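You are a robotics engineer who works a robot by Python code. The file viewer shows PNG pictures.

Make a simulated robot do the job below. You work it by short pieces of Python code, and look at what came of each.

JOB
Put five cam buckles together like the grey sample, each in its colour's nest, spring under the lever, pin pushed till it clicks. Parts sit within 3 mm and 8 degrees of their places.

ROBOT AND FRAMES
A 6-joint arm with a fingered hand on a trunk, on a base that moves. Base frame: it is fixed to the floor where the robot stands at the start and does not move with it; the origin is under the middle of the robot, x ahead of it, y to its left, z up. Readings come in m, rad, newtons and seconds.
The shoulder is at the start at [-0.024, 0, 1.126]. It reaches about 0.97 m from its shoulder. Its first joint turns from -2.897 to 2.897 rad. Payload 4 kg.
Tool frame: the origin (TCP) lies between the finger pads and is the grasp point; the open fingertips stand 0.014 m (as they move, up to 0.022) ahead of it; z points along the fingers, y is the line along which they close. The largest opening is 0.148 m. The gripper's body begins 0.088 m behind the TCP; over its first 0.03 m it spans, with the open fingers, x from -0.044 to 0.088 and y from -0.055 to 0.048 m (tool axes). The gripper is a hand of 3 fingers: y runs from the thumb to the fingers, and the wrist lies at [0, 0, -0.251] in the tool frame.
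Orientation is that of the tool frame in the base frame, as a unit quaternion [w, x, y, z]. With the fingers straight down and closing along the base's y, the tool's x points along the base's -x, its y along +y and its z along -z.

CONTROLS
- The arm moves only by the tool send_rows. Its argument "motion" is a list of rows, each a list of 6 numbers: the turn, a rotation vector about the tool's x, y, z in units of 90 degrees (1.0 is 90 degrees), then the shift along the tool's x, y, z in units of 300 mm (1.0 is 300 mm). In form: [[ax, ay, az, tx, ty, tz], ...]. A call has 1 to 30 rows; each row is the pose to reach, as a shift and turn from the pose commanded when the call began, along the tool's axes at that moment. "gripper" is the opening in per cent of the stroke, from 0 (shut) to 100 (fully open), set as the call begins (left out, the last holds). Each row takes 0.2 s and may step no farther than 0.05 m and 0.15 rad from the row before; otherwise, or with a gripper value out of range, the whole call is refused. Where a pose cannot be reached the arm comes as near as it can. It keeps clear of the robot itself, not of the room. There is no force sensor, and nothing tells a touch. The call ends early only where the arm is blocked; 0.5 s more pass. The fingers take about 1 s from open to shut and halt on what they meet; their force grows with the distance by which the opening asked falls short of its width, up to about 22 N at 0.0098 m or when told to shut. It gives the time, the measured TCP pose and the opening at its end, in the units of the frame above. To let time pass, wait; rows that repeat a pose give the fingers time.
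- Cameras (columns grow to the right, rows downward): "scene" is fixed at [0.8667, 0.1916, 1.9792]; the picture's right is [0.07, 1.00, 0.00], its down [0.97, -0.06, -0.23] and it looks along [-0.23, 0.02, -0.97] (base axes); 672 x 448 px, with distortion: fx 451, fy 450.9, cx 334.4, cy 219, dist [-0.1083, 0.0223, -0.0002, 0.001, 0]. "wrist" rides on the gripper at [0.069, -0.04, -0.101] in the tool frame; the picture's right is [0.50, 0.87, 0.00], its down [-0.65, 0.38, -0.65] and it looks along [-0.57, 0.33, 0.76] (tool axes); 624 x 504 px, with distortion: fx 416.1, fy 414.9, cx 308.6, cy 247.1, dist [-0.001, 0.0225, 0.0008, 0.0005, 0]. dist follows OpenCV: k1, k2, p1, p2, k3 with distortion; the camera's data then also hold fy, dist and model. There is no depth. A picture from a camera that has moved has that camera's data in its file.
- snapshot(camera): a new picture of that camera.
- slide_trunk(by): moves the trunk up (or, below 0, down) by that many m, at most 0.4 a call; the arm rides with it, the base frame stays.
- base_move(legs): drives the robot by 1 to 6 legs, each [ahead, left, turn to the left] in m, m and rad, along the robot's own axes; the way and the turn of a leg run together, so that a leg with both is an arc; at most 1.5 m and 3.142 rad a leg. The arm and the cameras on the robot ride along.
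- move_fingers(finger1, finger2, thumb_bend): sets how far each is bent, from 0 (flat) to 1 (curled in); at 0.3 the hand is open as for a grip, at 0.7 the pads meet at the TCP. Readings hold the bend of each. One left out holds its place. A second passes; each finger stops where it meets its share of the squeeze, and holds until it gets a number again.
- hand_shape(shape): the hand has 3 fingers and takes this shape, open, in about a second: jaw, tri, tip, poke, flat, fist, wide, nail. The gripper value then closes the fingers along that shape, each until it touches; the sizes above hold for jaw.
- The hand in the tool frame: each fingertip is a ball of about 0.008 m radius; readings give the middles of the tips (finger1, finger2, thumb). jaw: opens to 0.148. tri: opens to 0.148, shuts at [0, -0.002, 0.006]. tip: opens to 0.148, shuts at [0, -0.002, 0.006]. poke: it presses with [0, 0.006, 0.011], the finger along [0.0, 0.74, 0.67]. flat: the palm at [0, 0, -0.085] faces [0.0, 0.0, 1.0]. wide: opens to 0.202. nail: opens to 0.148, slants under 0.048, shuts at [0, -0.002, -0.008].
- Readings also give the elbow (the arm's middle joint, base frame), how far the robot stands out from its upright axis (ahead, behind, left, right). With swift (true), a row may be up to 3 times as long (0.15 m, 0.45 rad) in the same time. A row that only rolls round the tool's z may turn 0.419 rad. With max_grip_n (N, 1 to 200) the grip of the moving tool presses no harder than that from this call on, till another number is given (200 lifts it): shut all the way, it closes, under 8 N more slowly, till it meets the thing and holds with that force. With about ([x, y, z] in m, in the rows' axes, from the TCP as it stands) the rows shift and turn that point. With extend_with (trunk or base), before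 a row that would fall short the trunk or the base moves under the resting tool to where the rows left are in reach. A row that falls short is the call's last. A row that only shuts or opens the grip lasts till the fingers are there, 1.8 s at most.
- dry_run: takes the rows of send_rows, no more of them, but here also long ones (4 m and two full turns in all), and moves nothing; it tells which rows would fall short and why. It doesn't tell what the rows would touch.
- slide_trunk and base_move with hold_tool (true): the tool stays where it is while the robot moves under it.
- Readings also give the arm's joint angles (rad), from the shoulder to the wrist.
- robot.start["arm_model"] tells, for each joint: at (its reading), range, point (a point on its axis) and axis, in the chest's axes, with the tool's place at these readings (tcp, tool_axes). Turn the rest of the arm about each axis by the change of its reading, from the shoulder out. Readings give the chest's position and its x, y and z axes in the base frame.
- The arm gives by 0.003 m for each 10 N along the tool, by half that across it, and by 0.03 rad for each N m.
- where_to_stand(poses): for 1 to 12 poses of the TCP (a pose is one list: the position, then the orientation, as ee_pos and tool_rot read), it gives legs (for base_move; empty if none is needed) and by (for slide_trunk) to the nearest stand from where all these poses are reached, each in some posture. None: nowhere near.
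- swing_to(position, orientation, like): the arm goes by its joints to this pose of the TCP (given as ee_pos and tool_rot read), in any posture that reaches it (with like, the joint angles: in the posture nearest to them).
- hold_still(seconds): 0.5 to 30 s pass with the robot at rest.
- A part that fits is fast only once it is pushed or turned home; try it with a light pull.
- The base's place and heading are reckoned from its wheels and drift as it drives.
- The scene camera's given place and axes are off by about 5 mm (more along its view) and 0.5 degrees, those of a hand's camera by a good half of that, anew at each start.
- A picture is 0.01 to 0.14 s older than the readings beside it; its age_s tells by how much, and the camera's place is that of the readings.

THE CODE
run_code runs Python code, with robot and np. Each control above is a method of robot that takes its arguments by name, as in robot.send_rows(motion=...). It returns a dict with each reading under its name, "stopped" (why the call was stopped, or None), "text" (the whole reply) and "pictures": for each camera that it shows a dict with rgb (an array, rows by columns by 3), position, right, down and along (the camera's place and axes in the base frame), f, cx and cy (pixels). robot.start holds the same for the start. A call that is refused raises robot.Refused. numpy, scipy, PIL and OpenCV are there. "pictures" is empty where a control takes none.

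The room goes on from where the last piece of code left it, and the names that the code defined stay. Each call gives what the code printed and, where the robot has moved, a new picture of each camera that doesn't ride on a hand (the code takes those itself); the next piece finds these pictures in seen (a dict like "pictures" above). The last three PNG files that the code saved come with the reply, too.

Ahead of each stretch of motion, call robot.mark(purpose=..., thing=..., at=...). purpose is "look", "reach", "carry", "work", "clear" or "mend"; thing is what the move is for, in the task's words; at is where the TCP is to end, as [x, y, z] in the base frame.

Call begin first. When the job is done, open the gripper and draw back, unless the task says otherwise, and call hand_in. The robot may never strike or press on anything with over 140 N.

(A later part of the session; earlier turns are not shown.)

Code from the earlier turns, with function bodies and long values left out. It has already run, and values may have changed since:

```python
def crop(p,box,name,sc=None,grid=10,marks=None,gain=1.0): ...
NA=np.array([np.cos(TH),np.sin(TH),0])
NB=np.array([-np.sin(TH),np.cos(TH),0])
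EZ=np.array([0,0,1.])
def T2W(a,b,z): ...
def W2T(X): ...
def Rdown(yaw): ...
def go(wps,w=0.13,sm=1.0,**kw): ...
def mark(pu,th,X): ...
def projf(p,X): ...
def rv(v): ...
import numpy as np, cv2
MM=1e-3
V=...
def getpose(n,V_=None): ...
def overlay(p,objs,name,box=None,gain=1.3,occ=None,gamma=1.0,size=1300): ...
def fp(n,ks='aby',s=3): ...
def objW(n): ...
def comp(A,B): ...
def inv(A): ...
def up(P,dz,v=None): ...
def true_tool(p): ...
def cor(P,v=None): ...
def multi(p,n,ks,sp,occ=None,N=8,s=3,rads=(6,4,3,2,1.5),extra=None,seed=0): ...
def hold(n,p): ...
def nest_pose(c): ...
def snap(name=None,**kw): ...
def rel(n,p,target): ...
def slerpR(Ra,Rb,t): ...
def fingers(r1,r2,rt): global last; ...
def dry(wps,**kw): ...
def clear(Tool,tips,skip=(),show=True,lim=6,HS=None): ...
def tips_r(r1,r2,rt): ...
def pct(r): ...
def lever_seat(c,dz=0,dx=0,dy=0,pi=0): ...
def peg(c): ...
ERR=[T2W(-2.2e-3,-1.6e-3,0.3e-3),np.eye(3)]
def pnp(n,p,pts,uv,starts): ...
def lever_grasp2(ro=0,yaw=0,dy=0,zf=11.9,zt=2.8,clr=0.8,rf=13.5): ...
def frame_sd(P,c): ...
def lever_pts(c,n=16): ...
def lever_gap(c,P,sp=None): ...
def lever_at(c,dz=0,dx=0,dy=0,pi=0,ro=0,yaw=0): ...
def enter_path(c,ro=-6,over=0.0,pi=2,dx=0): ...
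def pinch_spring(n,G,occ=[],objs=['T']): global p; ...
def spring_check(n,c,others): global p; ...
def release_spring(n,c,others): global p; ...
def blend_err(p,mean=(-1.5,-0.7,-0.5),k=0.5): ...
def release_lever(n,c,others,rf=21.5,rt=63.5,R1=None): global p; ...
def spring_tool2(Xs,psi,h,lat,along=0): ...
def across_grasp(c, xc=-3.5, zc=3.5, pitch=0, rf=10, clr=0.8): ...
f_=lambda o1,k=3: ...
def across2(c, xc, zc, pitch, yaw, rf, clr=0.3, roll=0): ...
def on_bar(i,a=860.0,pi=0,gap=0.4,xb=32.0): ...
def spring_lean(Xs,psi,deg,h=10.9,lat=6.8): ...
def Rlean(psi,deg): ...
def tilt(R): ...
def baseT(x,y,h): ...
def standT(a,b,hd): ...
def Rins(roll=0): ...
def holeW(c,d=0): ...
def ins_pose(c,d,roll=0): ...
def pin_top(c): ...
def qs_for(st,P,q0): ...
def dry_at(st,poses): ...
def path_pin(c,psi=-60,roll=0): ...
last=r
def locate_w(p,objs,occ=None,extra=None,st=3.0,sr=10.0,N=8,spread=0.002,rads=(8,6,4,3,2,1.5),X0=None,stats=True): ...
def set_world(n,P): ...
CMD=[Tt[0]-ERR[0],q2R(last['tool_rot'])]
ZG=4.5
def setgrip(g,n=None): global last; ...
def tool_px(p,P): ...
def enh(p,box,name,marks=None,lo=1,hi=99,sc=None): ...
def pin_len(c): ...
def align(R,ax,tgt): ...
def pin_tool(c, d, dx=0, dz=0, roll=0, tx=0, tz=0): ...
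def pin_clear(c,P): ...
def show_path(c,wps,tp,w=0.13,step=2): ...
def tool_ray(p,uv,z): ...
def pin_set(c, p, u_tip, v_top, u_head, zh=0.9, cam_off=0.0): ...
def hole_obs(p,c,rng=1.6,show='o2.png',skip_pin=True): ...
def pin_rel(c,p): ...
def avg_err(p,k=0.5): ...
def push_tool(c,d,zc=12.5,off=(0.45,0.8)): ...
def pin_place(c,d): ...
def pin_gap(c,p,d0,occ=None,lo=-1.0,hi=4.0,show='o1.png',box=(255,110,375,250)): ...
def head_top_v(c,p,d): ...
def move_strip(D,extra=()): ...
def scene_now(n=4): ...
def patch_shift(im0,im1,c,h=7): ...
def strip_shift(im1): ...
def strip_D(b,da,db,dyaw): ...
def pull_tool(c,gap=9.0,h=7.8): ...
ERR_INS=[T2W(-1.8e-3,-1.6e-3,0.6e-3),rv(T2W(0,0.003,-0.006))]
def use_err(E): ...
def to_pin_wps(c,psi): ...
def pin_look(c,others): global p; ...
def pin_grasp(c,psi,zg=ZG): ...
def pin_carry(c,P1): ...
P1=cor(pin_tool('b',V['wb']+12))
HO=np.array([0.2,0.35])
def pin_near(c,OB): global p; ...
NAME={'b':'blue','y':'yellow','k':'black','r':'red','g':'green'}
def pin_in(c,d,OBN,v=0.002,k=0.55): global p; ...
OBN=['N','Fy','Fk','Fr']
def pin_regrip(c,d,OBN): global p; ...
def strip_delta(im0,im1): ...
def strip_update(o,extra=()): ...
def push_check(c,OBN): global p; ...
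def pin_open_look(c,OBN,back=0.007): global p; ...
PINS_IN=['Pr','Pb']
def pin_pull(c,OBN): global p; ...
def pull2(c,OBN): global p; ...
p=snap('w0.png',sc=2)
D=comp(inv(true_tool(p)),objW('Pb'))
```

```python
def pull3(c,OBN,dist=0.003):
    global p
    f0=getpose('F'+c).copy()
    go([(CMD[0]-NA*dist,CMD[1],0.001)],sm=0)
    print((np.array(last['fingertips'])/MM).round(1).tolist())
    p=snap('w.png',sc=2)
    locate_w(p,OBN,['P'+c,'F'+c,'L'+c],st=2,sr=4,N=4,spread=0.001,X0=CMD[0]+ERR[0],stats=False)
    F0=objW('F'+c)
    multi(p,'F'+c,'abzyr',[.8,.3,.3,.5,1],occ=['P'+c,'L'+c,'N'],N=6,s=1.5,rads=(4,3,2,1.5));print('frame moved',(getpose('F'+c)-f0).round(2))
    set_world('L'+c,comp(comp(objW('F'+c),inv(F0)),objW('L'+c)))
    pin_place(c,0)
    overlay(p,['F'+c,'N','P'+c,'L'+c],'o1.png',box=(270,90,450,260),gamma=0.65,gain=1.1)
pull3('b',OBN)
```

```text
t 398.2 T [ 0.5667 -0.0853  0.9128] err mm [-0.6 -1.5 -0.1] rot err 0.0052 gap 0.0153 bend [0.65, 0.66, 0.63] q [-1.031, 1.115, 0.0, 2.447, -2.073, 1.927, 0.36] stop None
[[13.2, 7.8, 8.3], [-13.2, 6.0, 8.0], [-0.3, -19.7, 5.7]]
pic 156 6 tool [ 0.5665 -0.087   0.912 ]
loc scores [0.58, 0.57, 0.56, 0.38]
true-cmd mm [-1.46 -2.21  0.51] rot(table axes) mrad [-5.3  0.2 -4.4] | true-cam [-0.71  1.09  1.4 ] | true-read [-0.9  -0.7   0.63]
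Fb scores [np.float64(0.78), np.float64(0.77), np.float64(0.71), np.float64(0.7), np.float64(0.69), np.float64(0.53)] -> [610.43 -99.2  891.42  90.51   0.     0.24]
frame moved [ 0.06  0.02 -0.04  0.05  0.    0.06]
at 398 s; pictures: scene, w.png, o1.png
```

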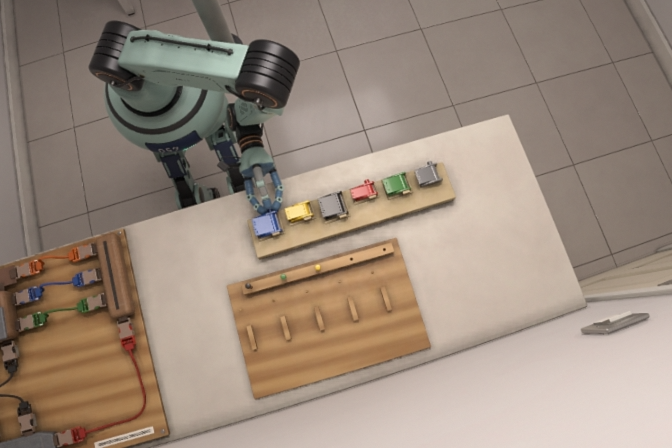

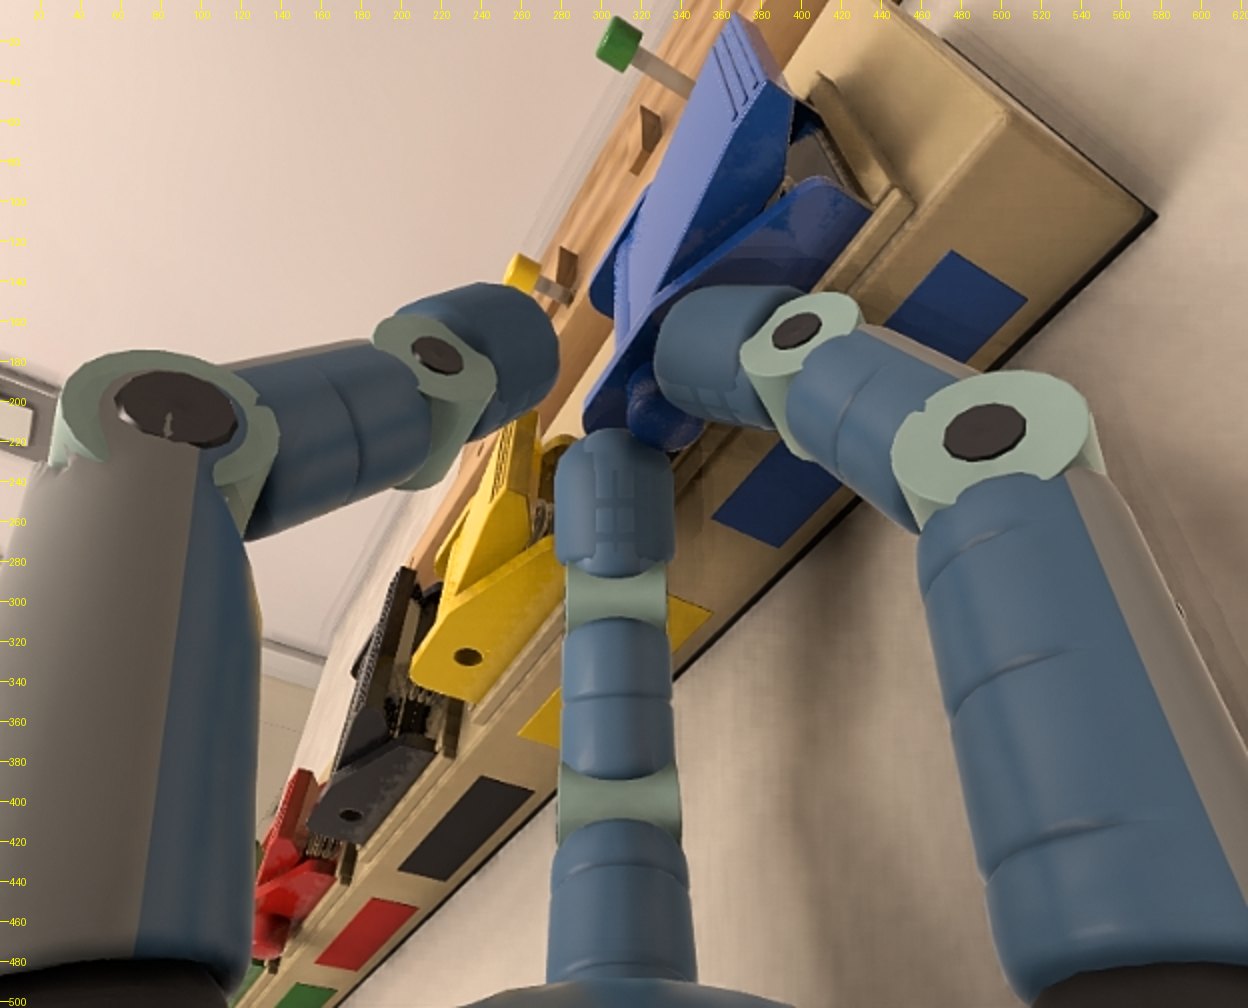

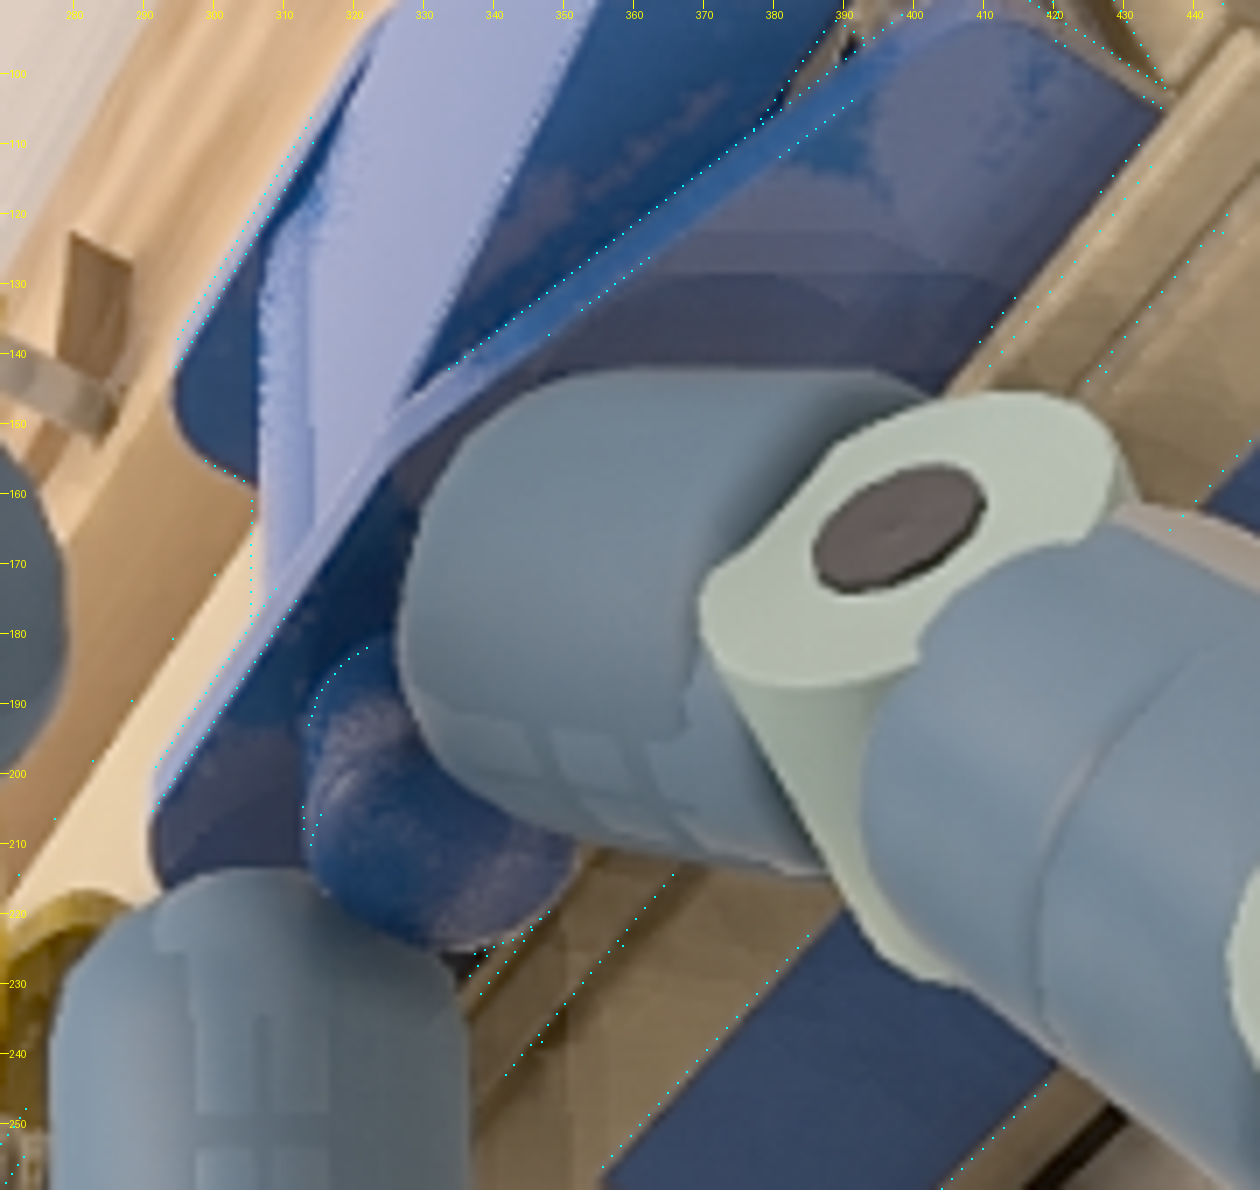

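```python
mark('clear','blue pin',CMD[0]-NA*0.012+EZ*0.02)
setgrip(pct(20),30)
ERR_RACK=[T2W(-2.0e-3,-3.6e-3,0.0),np.eye(3)]
use_err(ERR_RACK)
def to_pin_wps(c,psi):
    G=pin_grasp(c,psi);Pl=cor(up(G,0.020));X0,R0=CMD;a0,b0,z0=W2T(X0);a1,b1,z1=W2T(Pl[0]);f=lambda k:b0+(b1-b0)*k
    zc=max(0.965,z1+0.008)
    return G,[(X0-NA*0.012+EZ*0.012,R0,0.012),(T2W(a0-0.004,f(0.03),0.955),slerpR(R0,Pl[1],0.12),0.03),(T2W(0.65,f(0.45),zc+0.006),slerpR(R0,Pl[1],0.6)),(Pl[0]+EZ*0.012-NA*0.008,Pl[1]),(Pl[0],Pl[1],0.01)]
G,wps=to_pin_wps('k',40)
show_path(None,wps,tips_r(20,20,20),step=2);dry(wps)
```

```text
t 399.4 T [ 0.5663 -0.0851  0.9128] err mm [-0.9 -1.3 -0.1] rot err 0.0052 gap 0.025 bend [0.63, 0.63, 0.63] q [-1.031, 1.115, 0.0, 2.447, -2.073, 1.927, 0.36] stop None
[[18.4, 10.3, 5.9], [-18.0, 9.2, 6.0], [-0.3, -19.7, 5.7]]
[ 0.565 -0.084  0.915] [-1.04  1.1   0.    2.46 -2.06  1.92  0.36] 0.0 (2.2, 'Pb', 'f1') 
[ 0.559 -0.085  0.935] [-1.09  0.99  0.    2.52 -2.02  1.81  0.35] 0.0 (12.0, 'Pb', 'f1') 
[ 0.574 -0.092  0.957] [-1.07  0.7   0.    2.57 -2.03  1.49  0.23] 0.0004 (18.6, 'Ly', 'f2') 
[ 0.6   -0.103  0.962] [-0.95  0.48  0.    2.53 -2.02  1.15  0.08] 0.0 (18.8, 'Lb', 'f1') 
[ 0.626 -0.115  0.968] [-0.81  0.33  0.    2.43 -1.88  0.82 -0.16] 0.0 (24.2, 'Lb', 'f1') 
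[ 0.653 -0.128  0.972] [-0.66  0.26  0.    2.28 -1.49  0.56 -0.6 ] 0.0 (28.9, 'Lb', 'f1') 
[ 0.684 -0.146  0.972] [-0.5   0.29  0.    2.08 -0.79  0.49 -1.32] 0.0 (39.2, 'Lb', 'f1') 
[ 0.717 -0.165  0.971] [-0.36  0.39  0.    1.83 -0.25  0.68 -1.85] 0.0 (24.3, 'Pk', 'th') 
[ 0.742 -0.178  0.966] [-0.27  0.51  0.    1.62 -0.05  0.88 -2.02] 0.0 (17.8, 'Pk', 'th') 
[ 0.748 -0.178  0.959] [-0.26  0.53  0.    1.59 -0.04  0.89 -2.03] 0.0 (12.0, 'Pk', 'f1') 
19 every row is in reach
at 399 s; pictures: scene
```

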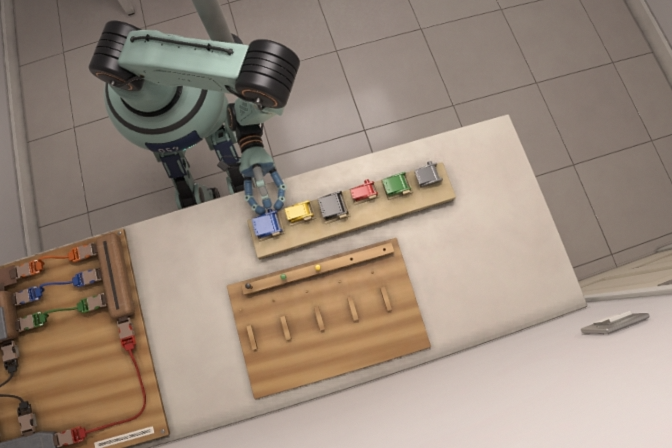

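```python
X0,R0=CMD;Pl=cor(up(G,0.020))
wps=[(X0-NA*0.011+EZ*0.012+NB*0.002,R0,0.012),(T2W(0.566,-0.066,0.955),slerpR(R0,Pl[1],0.14),0.03),(T2W(0.655,-0.10,0.974),slerpR(R0,Pl[1],0.6)),(Pl[0]+EZ*0.012-NA*0.008,Pl[1]),(Pl[0],Pl[1],0.01)]
show_path(None,wps,tips_r(20,20,20),step=2)
r_=dry(wps)
if 'every row' in r_['text']:
    mark('reach','black pin',G[0])
    go(wps)
    pin_look('k',['Pg'])
```

```text
[ 0.565 -0.083  0.915] [-1.04  1.1   0.    2.46 -2.06  1.92  0.36] 0.0 (1.8, 'Pb', 'f1') 
[ 0.56  -0.077  0.934] [-1.1   0.98  0.    2.5  -2.02  1.79  0.33] 0.0 (6.3, 'Pb', 'f1') 
[ 0.575 -0.07   0.956] [-1.1   0.7   0.    2.51 -1.99  1.46  0.19] 0.0 (18.1, 'Ly', 'f2') 
[ 0.602 -0.08   0.963] [-0.99  0.5   0.    2.47 -1.96  1.14  0.03] 0.0 (21.0, 'Fb', 'f1') 
[ 0.629 -0.09   0.969] [-0.86  0.36  0.    2.37 -1.8   0.82 -0.22] 0.0 (27.7, 'Lb', 'f1') 
[ 0.657 -0.104  0.973] [-0.7   0.3   0.    2.22 -1.41  0.58 -0.65] 0.0 (33.7, 'Lb', 'f1') 
[ 0.688 -0.13   0.973] [-0.53  0.31  0.    2.04 -0.77  0.52 -1.32] 0.0 (43.0, 'Lb', 'f1') 
[ 0.718 -0.158  0.971] [-0.37  0.4   0.    1.82 -0.25  0.69 -1.84] 0.0 (24.6, 'Pk', 'th') 
[ 0.742 -0.177  0.966] [-0.27  0.51  0.    1.62 -0.05  0.88 -2.02] 0.0 (17.8, 'Pk', 'th') 
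[ 0.748 -0.178  0.959] [-0.26  0.53  0.    1.59 -0.04  0.89 -2.03] 0.0 (12.0, 'Pk', 'f1') 
19 every row is in reach
t 403.5 T [ 0.7475 -0.1801  0.9572] err mm [-0.9 -1.8 -1.3] rot err 0.0051 gap 0.0241 bend [0.63, 0.63, 0.63] q [-0.258, 0.538, 0.0, 1.593, -0.042, 0.888, -2.03] stop None
pic 157 6 tool [ 0.7482 -0.1817  0.9586]
loc scores [0.7, 0.7, 0.69, 0.69]
true-cmd mm [-1.96 -4.8   0.2 ] rot(table axes) mrad [-3.6  6.7  1.4] | true-cam [-1.76 -1.46  0.16] | true-read [-1.06 -3.02  1.51]
head top in tool [-0.45  1.71 21.7 ]
at 404 s; pictures: scene, w.png, o1.png
```

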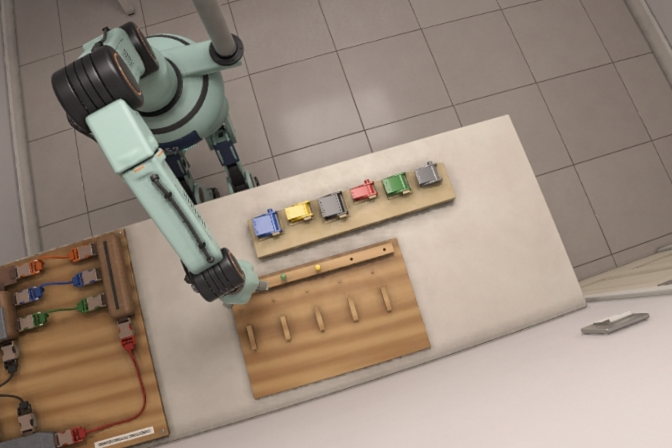

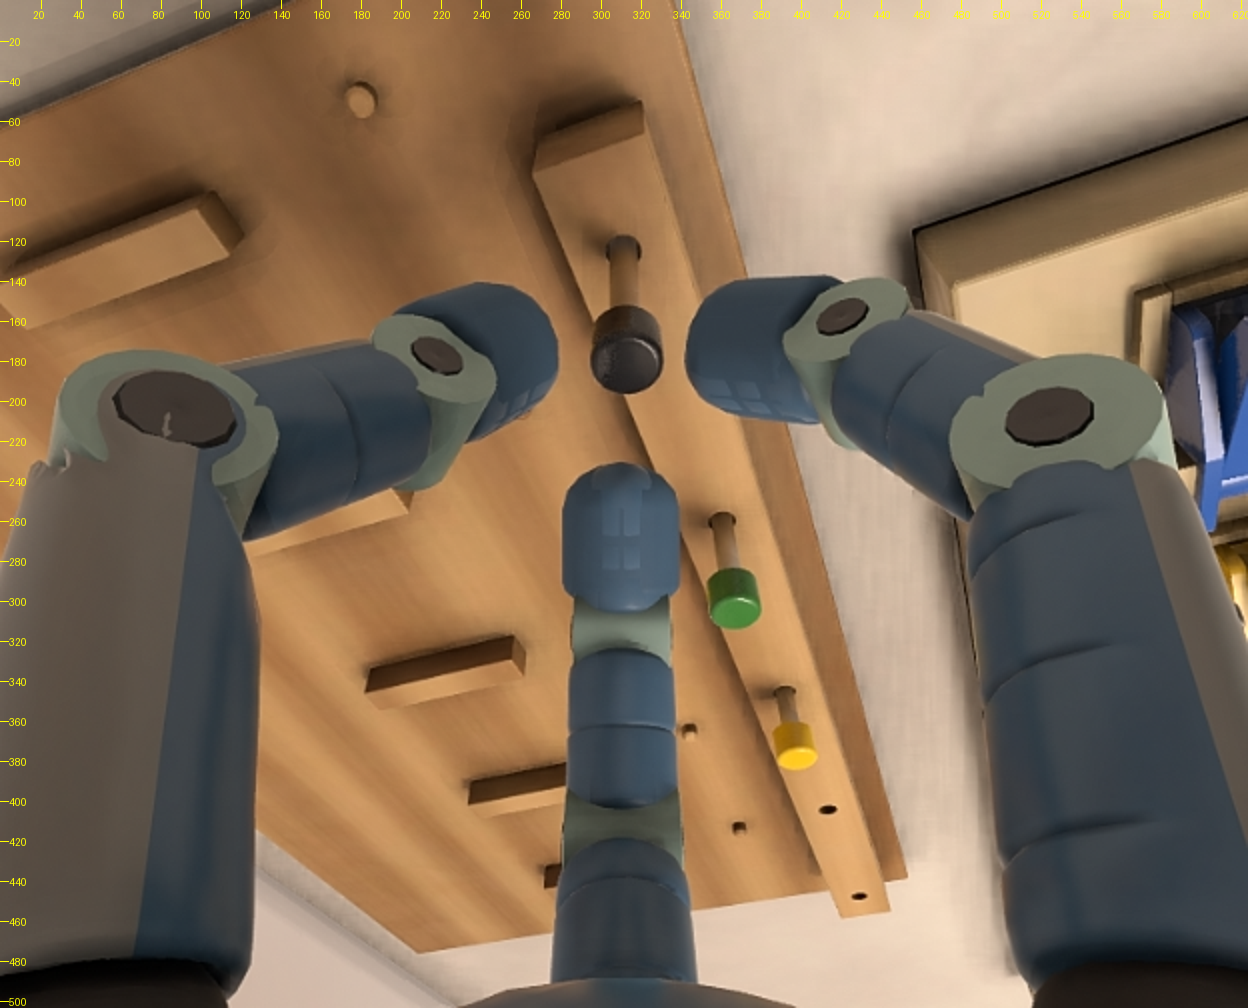

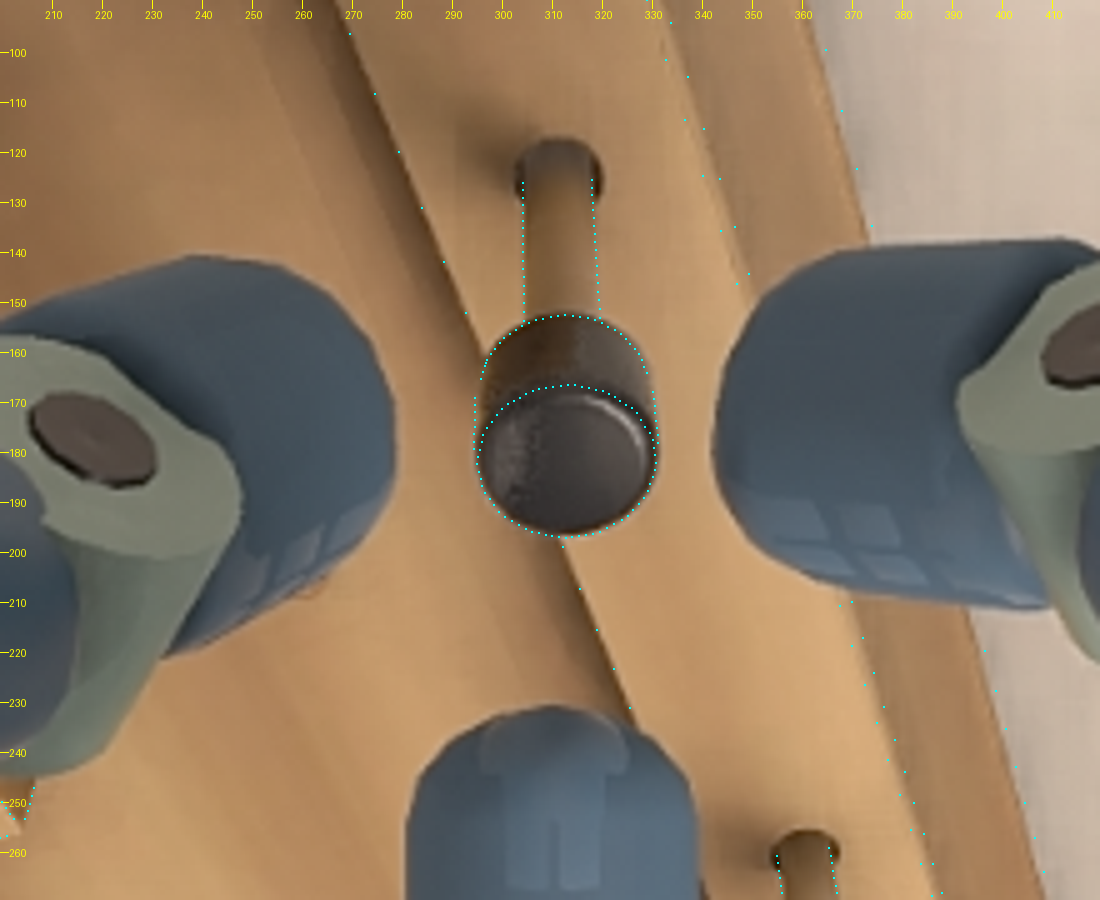

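```python
def pin_grasp(c,psi,zg=ZG):
    R=Rdown(psi);return (pin_top(c)+EZ*(6-zg)*MM-R@np.array([0.3,0.5,0])*MM,R)
def pin_take(c,psi,others):
    global G,wps,P1,HO
    avg_err(p,0.7);G=pin_grasp(c,psi)
    go([cor(up(G,0.008),0.008),cor(G,0.004)],sm=0)
    pin_look(c,others)
    h=comp(inv(true_tool(p)),objW('P'+c))[0]/MM
    if np.hypot(h[0]-0.3,h[1]-0.5)>1.3 or abs(h[2]-1.4)>1.3: print('not centred');return False
    setgrip(0,12)
    pc=snap('w0.png',sc=2);crop(pc,(250,110,370,250),'o2.png',gain=1.3)
    hold('P'+c,p);V['P'+c+'.z']=h[2]-0.5;V['P'+c+'.a']=0.3;V['P'+c+'.b']=0.5;print('zh',h[2]-0.5)
    use_err(ERR_INS);HO=np.array([0.15,0.3])
    P1=cor(pin_tool(c,V['w'+c]+12));wps=pin_carry(c,P1)
    show_path(c,wps,np.array(last['fingertips']));dry(wps);return True
ERR_INS=[T2W(-2.3e-3,-2.0e-3,0.5e-3),rv(T2W(0,0.003,-0.005))]
pin_take('k',40,['Pg'])
```

```text
t 404.6 T [ 0.7465 -0.1788  0.9369] err mm [-1.6 -1.5 -1.5] rot err 0.0102 gap 0.0241 bend [0.63, 0.63, 0.63] q [-0.257, 0.565, 0.0, 1.609, -0.035, 0.838, -2.028] stop None
pic 158 6 tool [ 0.7471 -0.1804  0.9375]
loc scores [0.69, 0.69, 0.69, 0.69]
true-cmd mm [-1.57 -4.42  0.18] rot(table axes) mrad [ 1.4  8.6 -5.4] | true-cam [-0.61 -1.39  1.03] | true-read [ 0.01 -2.95  1.64]
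head top in tool [0.62 0.73 1.54]
t 405.8 T [ 0.7464 -0.1789  0.9371] err mm [-1.7 -1.5 -1.3] rot err 0.0089 gap 0.0103 bend [0.69, 0.69, 0.67] q [-0.257, 0.565, 0.0, 1.609, -0.035, 0.838, -2.028] stop None
[[9.2, 5.7, 4.8], [-10.3, 6.1, 5.0], [1.3, -13.1, 5.5]]
pic 159 6 tool [ 0.747  -0.1803  0.9377]
zh 1.0362840197251648
[ 0.748 -0.177  0.94 ] [-0.26  0.56  0.    1.61 -0.04  0.84 -2.02] 0.0 (34.4, 'T', 'f2') (-12.3, 'T')
[ 0.748 -0.177  0.952] [-0.26  0.54  0.    1.6  -0.04  0.87 -2.02] 0.0 (46.0, 'T', 'f2') (-11.7, 'T')
[ 0.747 -0.177  0.967] [-0.27  0.51  0.    1.61 -0.05  0.89 -2.02] 0.0 (57.2, 'Pg', 'f2') (3.5, 'T')
[ 0.719 -0.162  0.984] [-0.36  0.38  0.    1.81 -0.23  0.71 -1.87] 0.0 (63.3, 'Pg', 'f2') (22.0, 'T')
[ 0.686 -0.124  0.988] [-0.54  0.28  0.    2.03 -0.73  0.55 -1.36] 0.0 (62.0, 'Lb', 'f1') (37.4, 'T')
[ 0.655 -0.082  0.988] [-0.76  0.28  0.    2.18 -1.31  0.62 -0.73] 0.0 (48.0, 'Ly', 'f1') (40.0, 'N')
[ 0.622 -0.039  0.987] [-0.97  0.37  0.    2.26 -1.62  0.86 -0.35] 0.0 (46.0, 'Ly', 'f1') (46.5, 'N')
[0.578 0.003 0.973] [-1.18  0.54  0.    2.29 -1.73  1.15 -0.12] 0.0 (35.9, 'Lk', 'f2') (27.6, 'N')
[0.531 0.045 0.956] [-1.36  0.77  0.    2.24 -1.72  1.41 -0.02] 0.0 (50.1, 'Fk', 'f2') (16.3, 'Lk')
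[0.503 0.075 0.926] [-1.43  1.    0.    2.13 -1.74  1.63  0.02] 0.0 (37.8, 'table', 'f1k') (9.7, 'Fk')
[0.502 0.083 0.906] [-1.42  1.11  0.    2.07 -1.78  1.71  0.03] 0.0 (17.2, 'table', 'f2k') (8.2, 'Fk')
[0.504 0.083 0.904] [-1.42  1.11  0.    2.07 -1.78  1.71  0.03] 0.0 (15.4, 'table', 'f1k') (6.7, 'Fk')
22 every row is in reach
at 406 s; pictures: scene, o1.png, w0.png, o2.png
```

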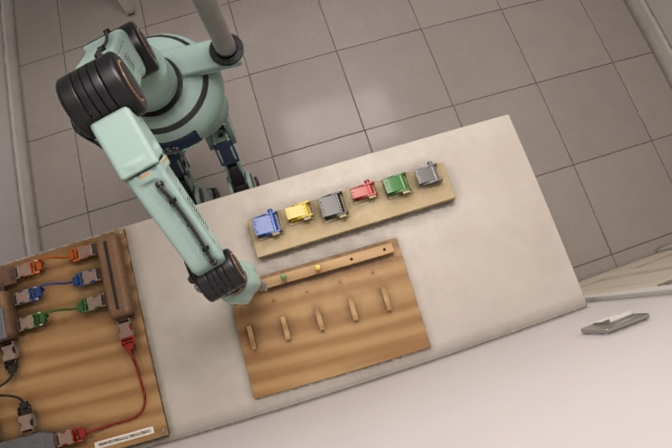

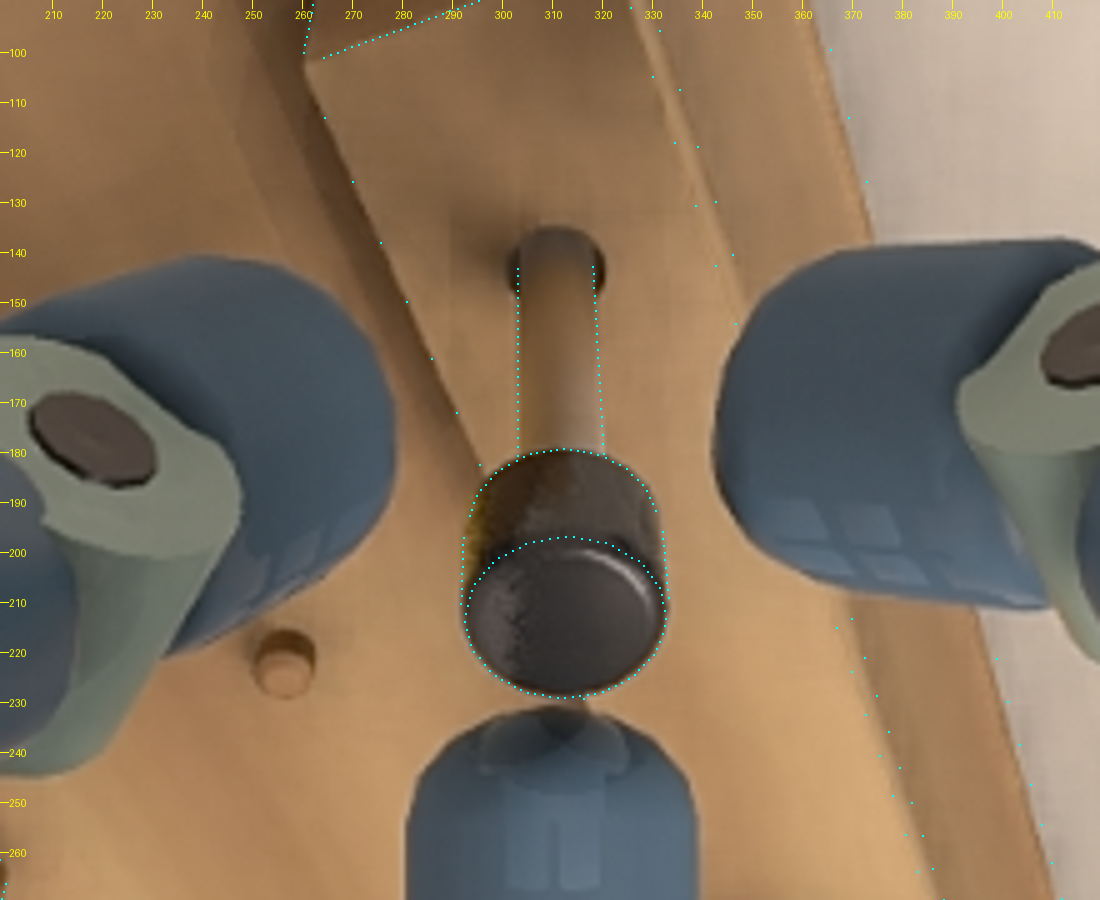

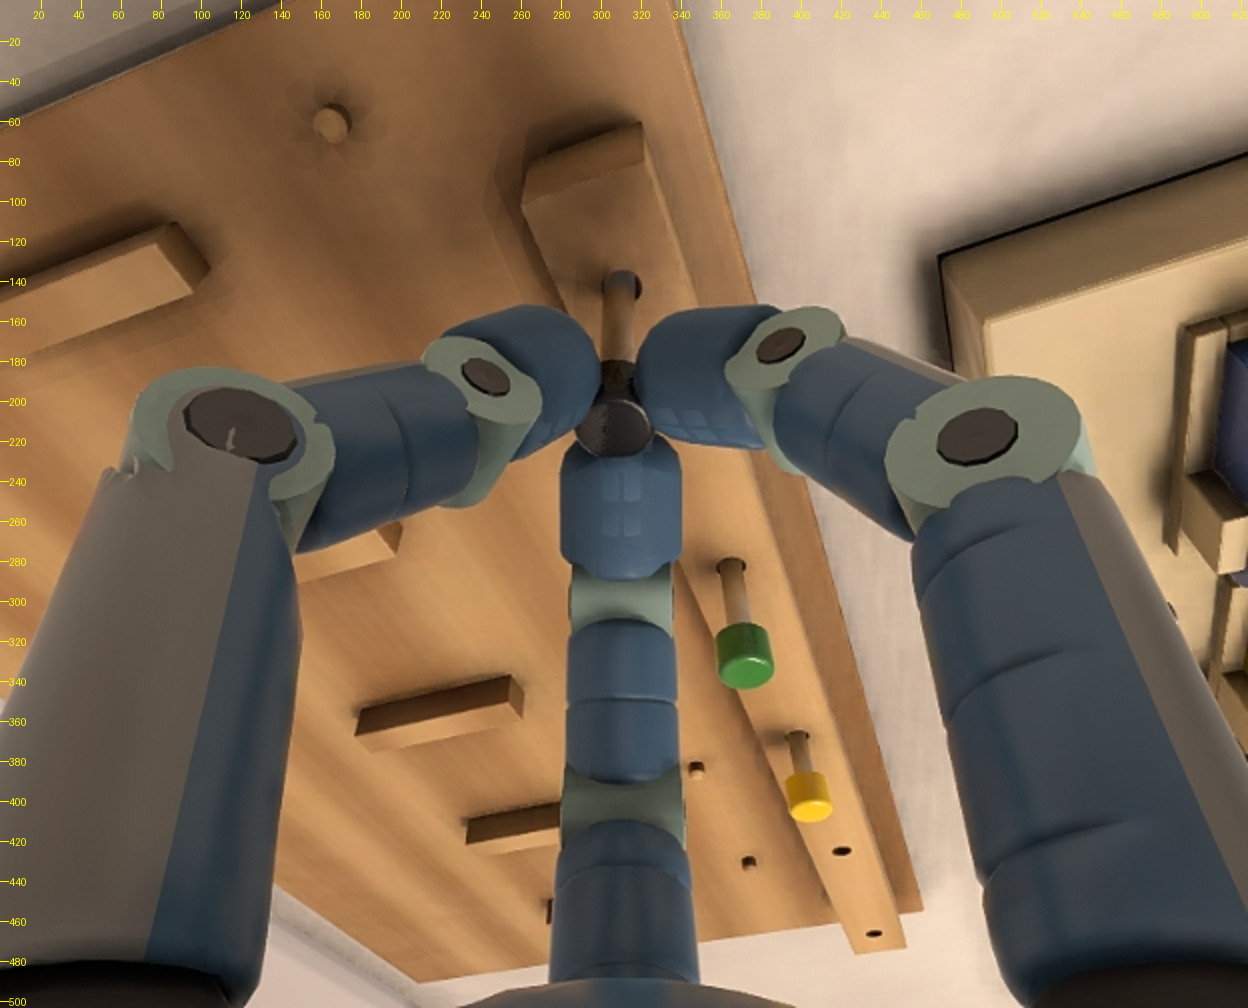

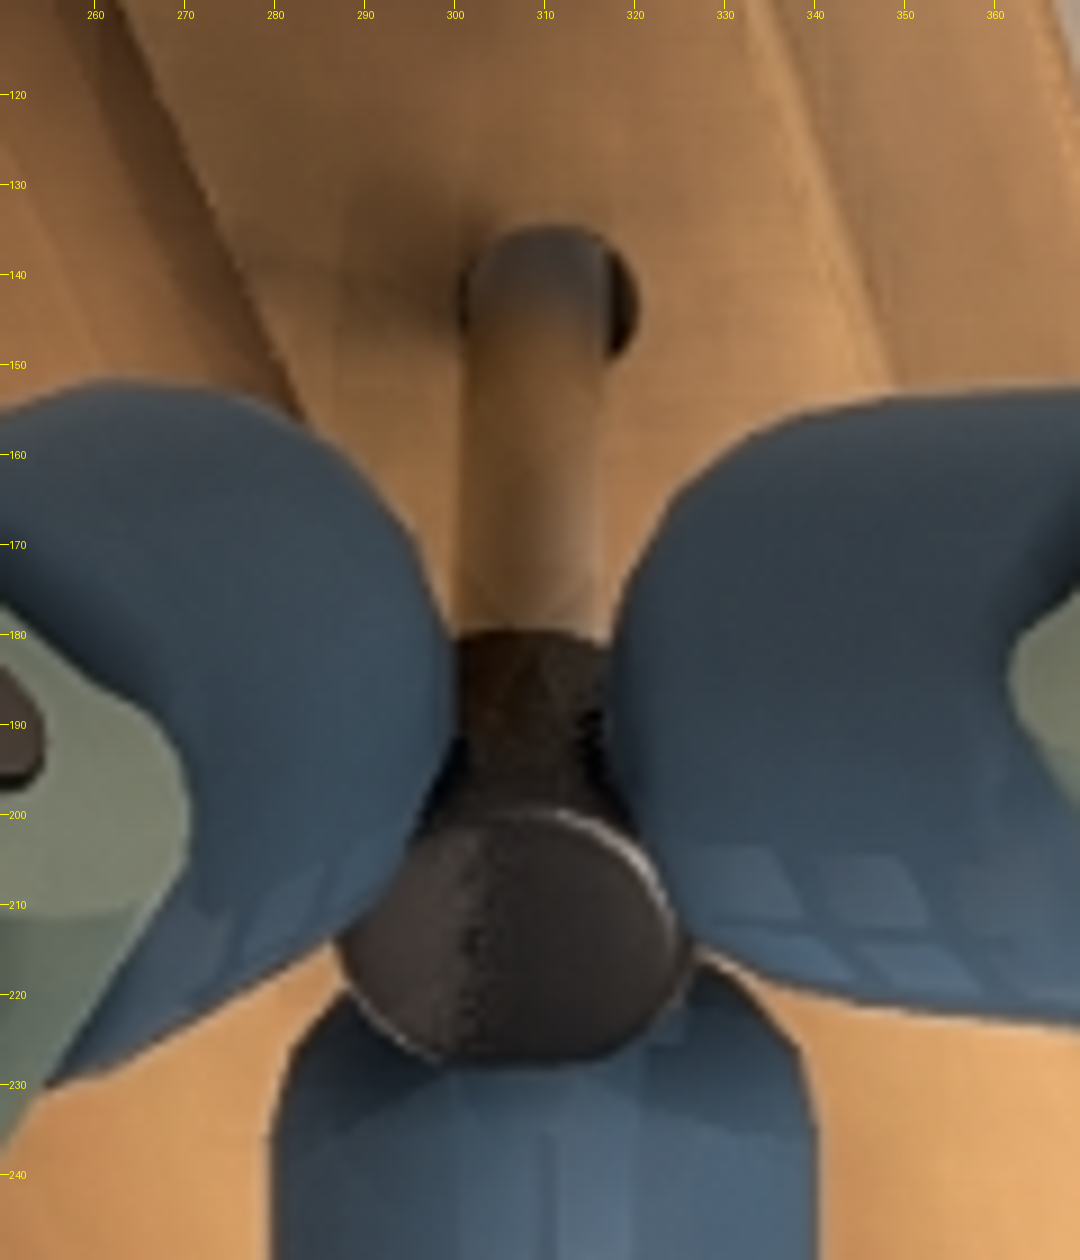

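```python
def pin_fly(c,OB):
    global p
    mark('carry',NAME[c]+' pin',pin_tool(c,12)[0])
    go(wps)
    print((np.array(last['fingertips'])/MM).round(1).tolist())
    p=snap('w.png',sc=2)
    locate_w(p,OB,['P'+c],st=2,sr=5,N=6,extra=fp('F'+c,'aby',0.3))
    overlay(p,OB+['P'+c],'o1.png',box=(220,20,420,240),gamma=0.6,gain=1.1)
    v0=int(projf(p,holeW(c))[0][1]);enh(p,(288,v0-14,333,v0+44),'o2.png',lo=0.5,hi=97)
OB=['N','Fk','Lk','Fr','Lr','Fg','Fs']
pin_fly('k',OB)
```

```text
t 410.7 T [0.5035 0.0812 0.9044] err mm [-0.  -1.5 -0.1] rot err 0.0046 gap 0.0109 bend [0.69, 0.69, 0.66] q [-1.419, 1.115, 0.0, 2.07, -1.785, 1.705, 0.033] stop None
[[9.7, 4.4, 4.8], [-8.4, 4.9, 5.0], [1.3, -13.1, 5.5]]
pic 160 6 tool [0.5011 0.0808 0.9039]
160:N n553 in0.68 r0.44; 160:Fk n166 in0.74 r0.36; 160:Lk n72 in0.50 r0.57; 160:Fr n13 in0.69 r0.37; 160:Lr n35 in0.40 r0.61; 160:Fg n109 in0.66 r0.37; 160:Fs n121 in0.55 r0.40;
Fk a=611.84(0.21) b=69.41(0.14) y=91.02(0.22)
d160 0=-0.84(0.24) 1=0.23(0.11) 2=1.27(0.15) 3=-0.73(1.43) 4=5.85(1.24) 5=-0.61(0.45)
loc scores [0.61, 0.6, 0.6, 0.54, 0.45, 0.43]
true-cmd mm [-3.25 -1.48  0.7 ] rot(table axes) mrad [-4.1  2.7 -4.4] | true-cam [-0.77  0.42  1.27] | true-read [-3.22  0.01  0.77]
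at 411 s; pictures: scene, w.png, o1.png, o2.png
```

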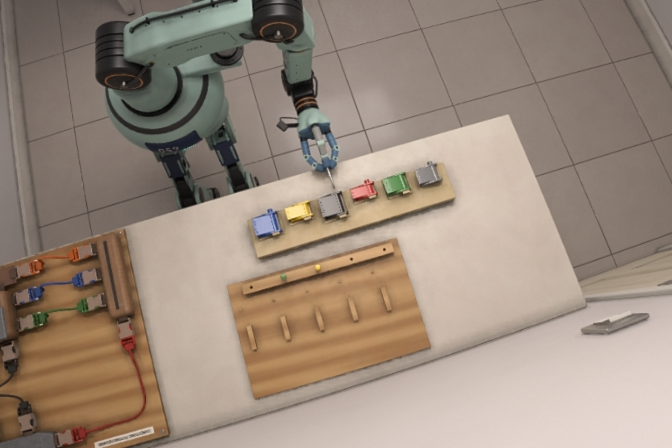

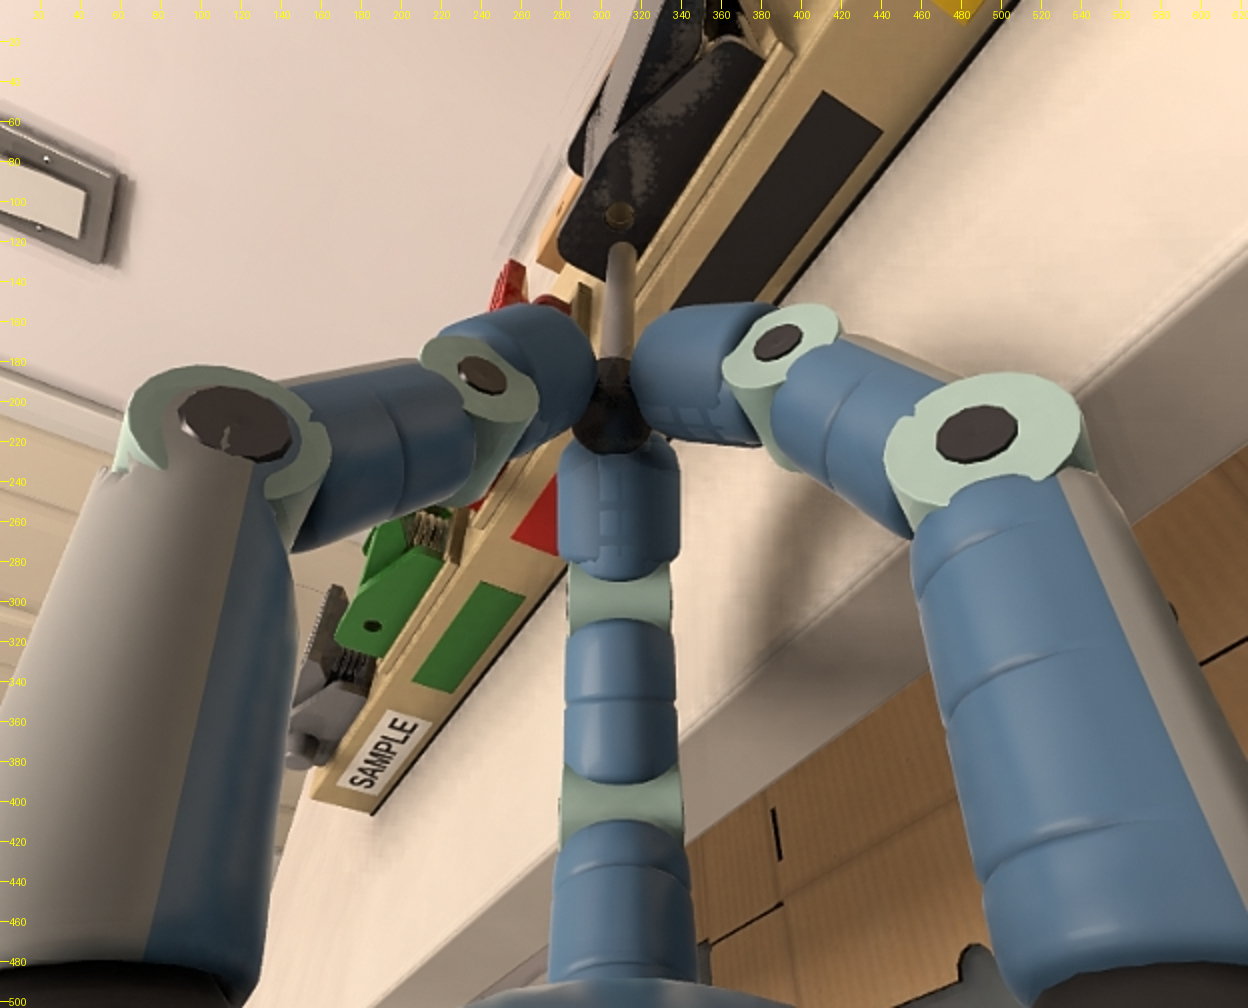

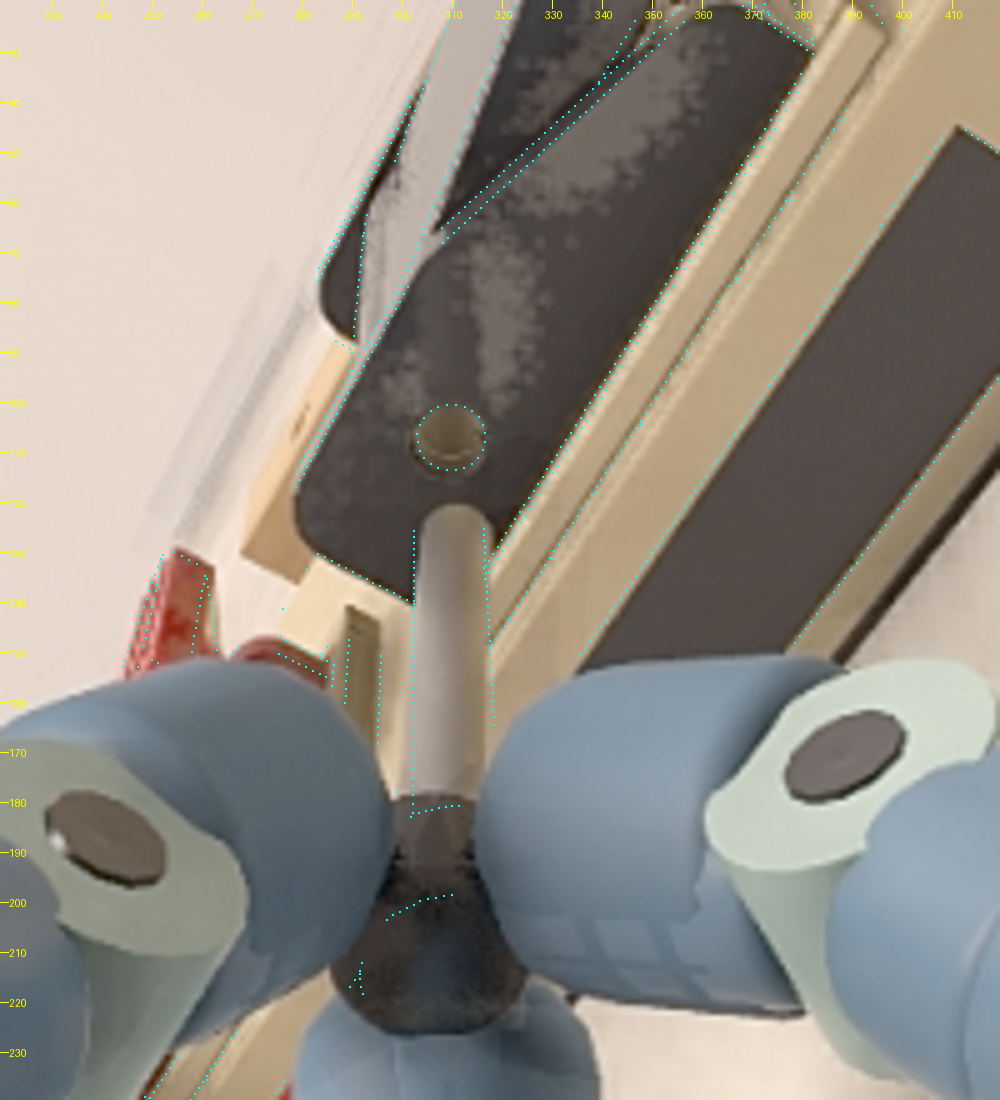

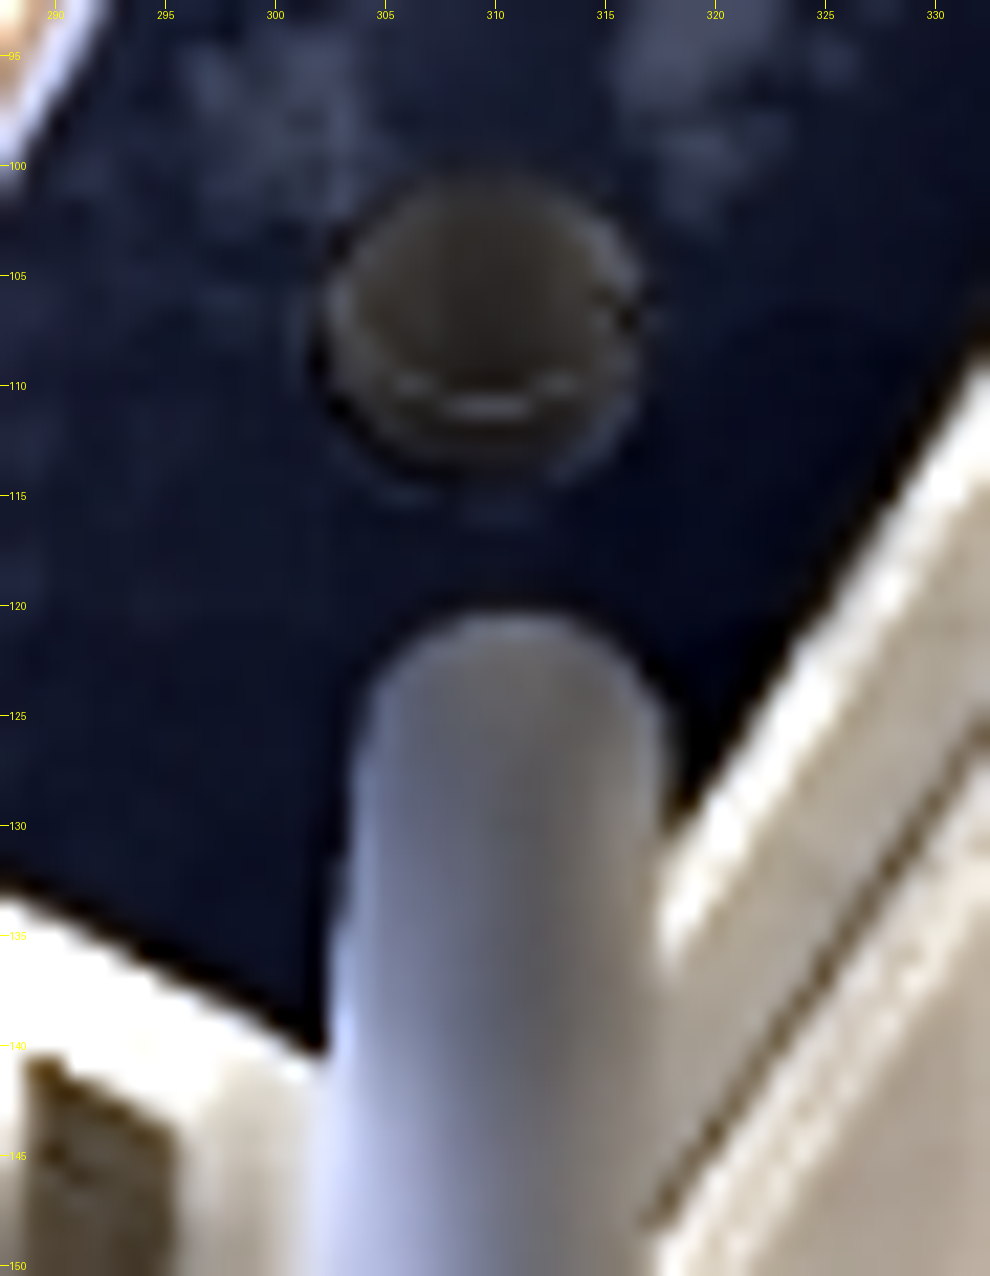

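```python
pin_set('k',p,310.6,120.2,305.5,zh=1.0,cam_off=1.1)
set_world('Lk',lever_at('k',0,0.2,0,0,0))
multi(p,'Lk','abzp',[.2,.5,.4,.5],occ=['Fk','Pk'],N=6,s=[.3,1,1,1],rads=(3,2,1.5))
rel('Lk',p,lever_seat('k',0));rel('Fk',p,nest_pose('k'))
ho=hole_obs(p,'k',rng=0.8,show='o1.png');pin_rel('k',p)
HO=np.array([0.2,0.3])
for d in (70,60,12): clear(pin_tool('k',d,*HO),np.array(last['fingertips']),lim=9)
avg_err(p,0.7)
pin_near('k',OB)
```

```text
head [ 0.31 -1.67  1.  ] rim [-0.68  1.32 65.84] tilt deg [-0.88  2.64]
Lk scores [np.float64(0.74), np.float64(0.74), np.float64(0.74), np.float64(0.73), np.float64(0.73), np.float64(0.7)] -> [611.58  82.32 904.54  91.02  -0.25   0.  ]
Lk vs place: xyz mm [-0.09  0.02  0.02] yaw,pitch,roll [-0.   -0.25  0.  ]
Fk vs place: xyz mm [ 0.29 -0.53  0.  ] yaw,pitch,roll [0.55 0.   0.  ]
hole: score,dx,dz,r [ 4.75  0.1  -0.1   3.25] seen 48
tip dx,gap,dz [ 1.51 13.39 -1.12] head underside [ 0.65 70.97  1.83] slopes deg [ 0.85 -2.94]
(14.0, 'table', 'f2k')
(9.4, 'table', 'f1k')
[(2.5, 'table', 'body'), (4.6, 'N', 'f2'), (5.1, 'N', 'f1'), (8.0, 'Fk', 'f2'), (8.6, 'Fk', 'f1')]
t 411.7 T [0.5133 0.0815 0.9011] err mm [-1.2 -1.3 -1.3] rot err 0.0045 gap 0.0109 bend [0.69, 0.69, 0.66] q [-1.388, 1.154, 0.0, 2.023, -1.794, 1.756, 0.031] stop None
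pic 161 6 tool [0.5136 0.0798 0.901 ]
loc scores [0.61, 0.61, 0.6, 0.49]
true-cmd mm [-2.13 -1.85  0.41] rot(table axes) mrad [-1.8  1.2 -6.9] | true-cam [-1.21  1.15  1.8 ] | true-read [-0.94 -0.6   1.73]
hole: score,dx,dz,r [ 6.48  0.4  -0.1   3.4 ] seen 16
tip dx,gap,dz [-0.19  1.28  0.18] head underside [-0.05 58.93  0.09] slopes deg [-0.13  0.09]
at 412 s; pictures: scene, o1.png, w.png, o2.png
```

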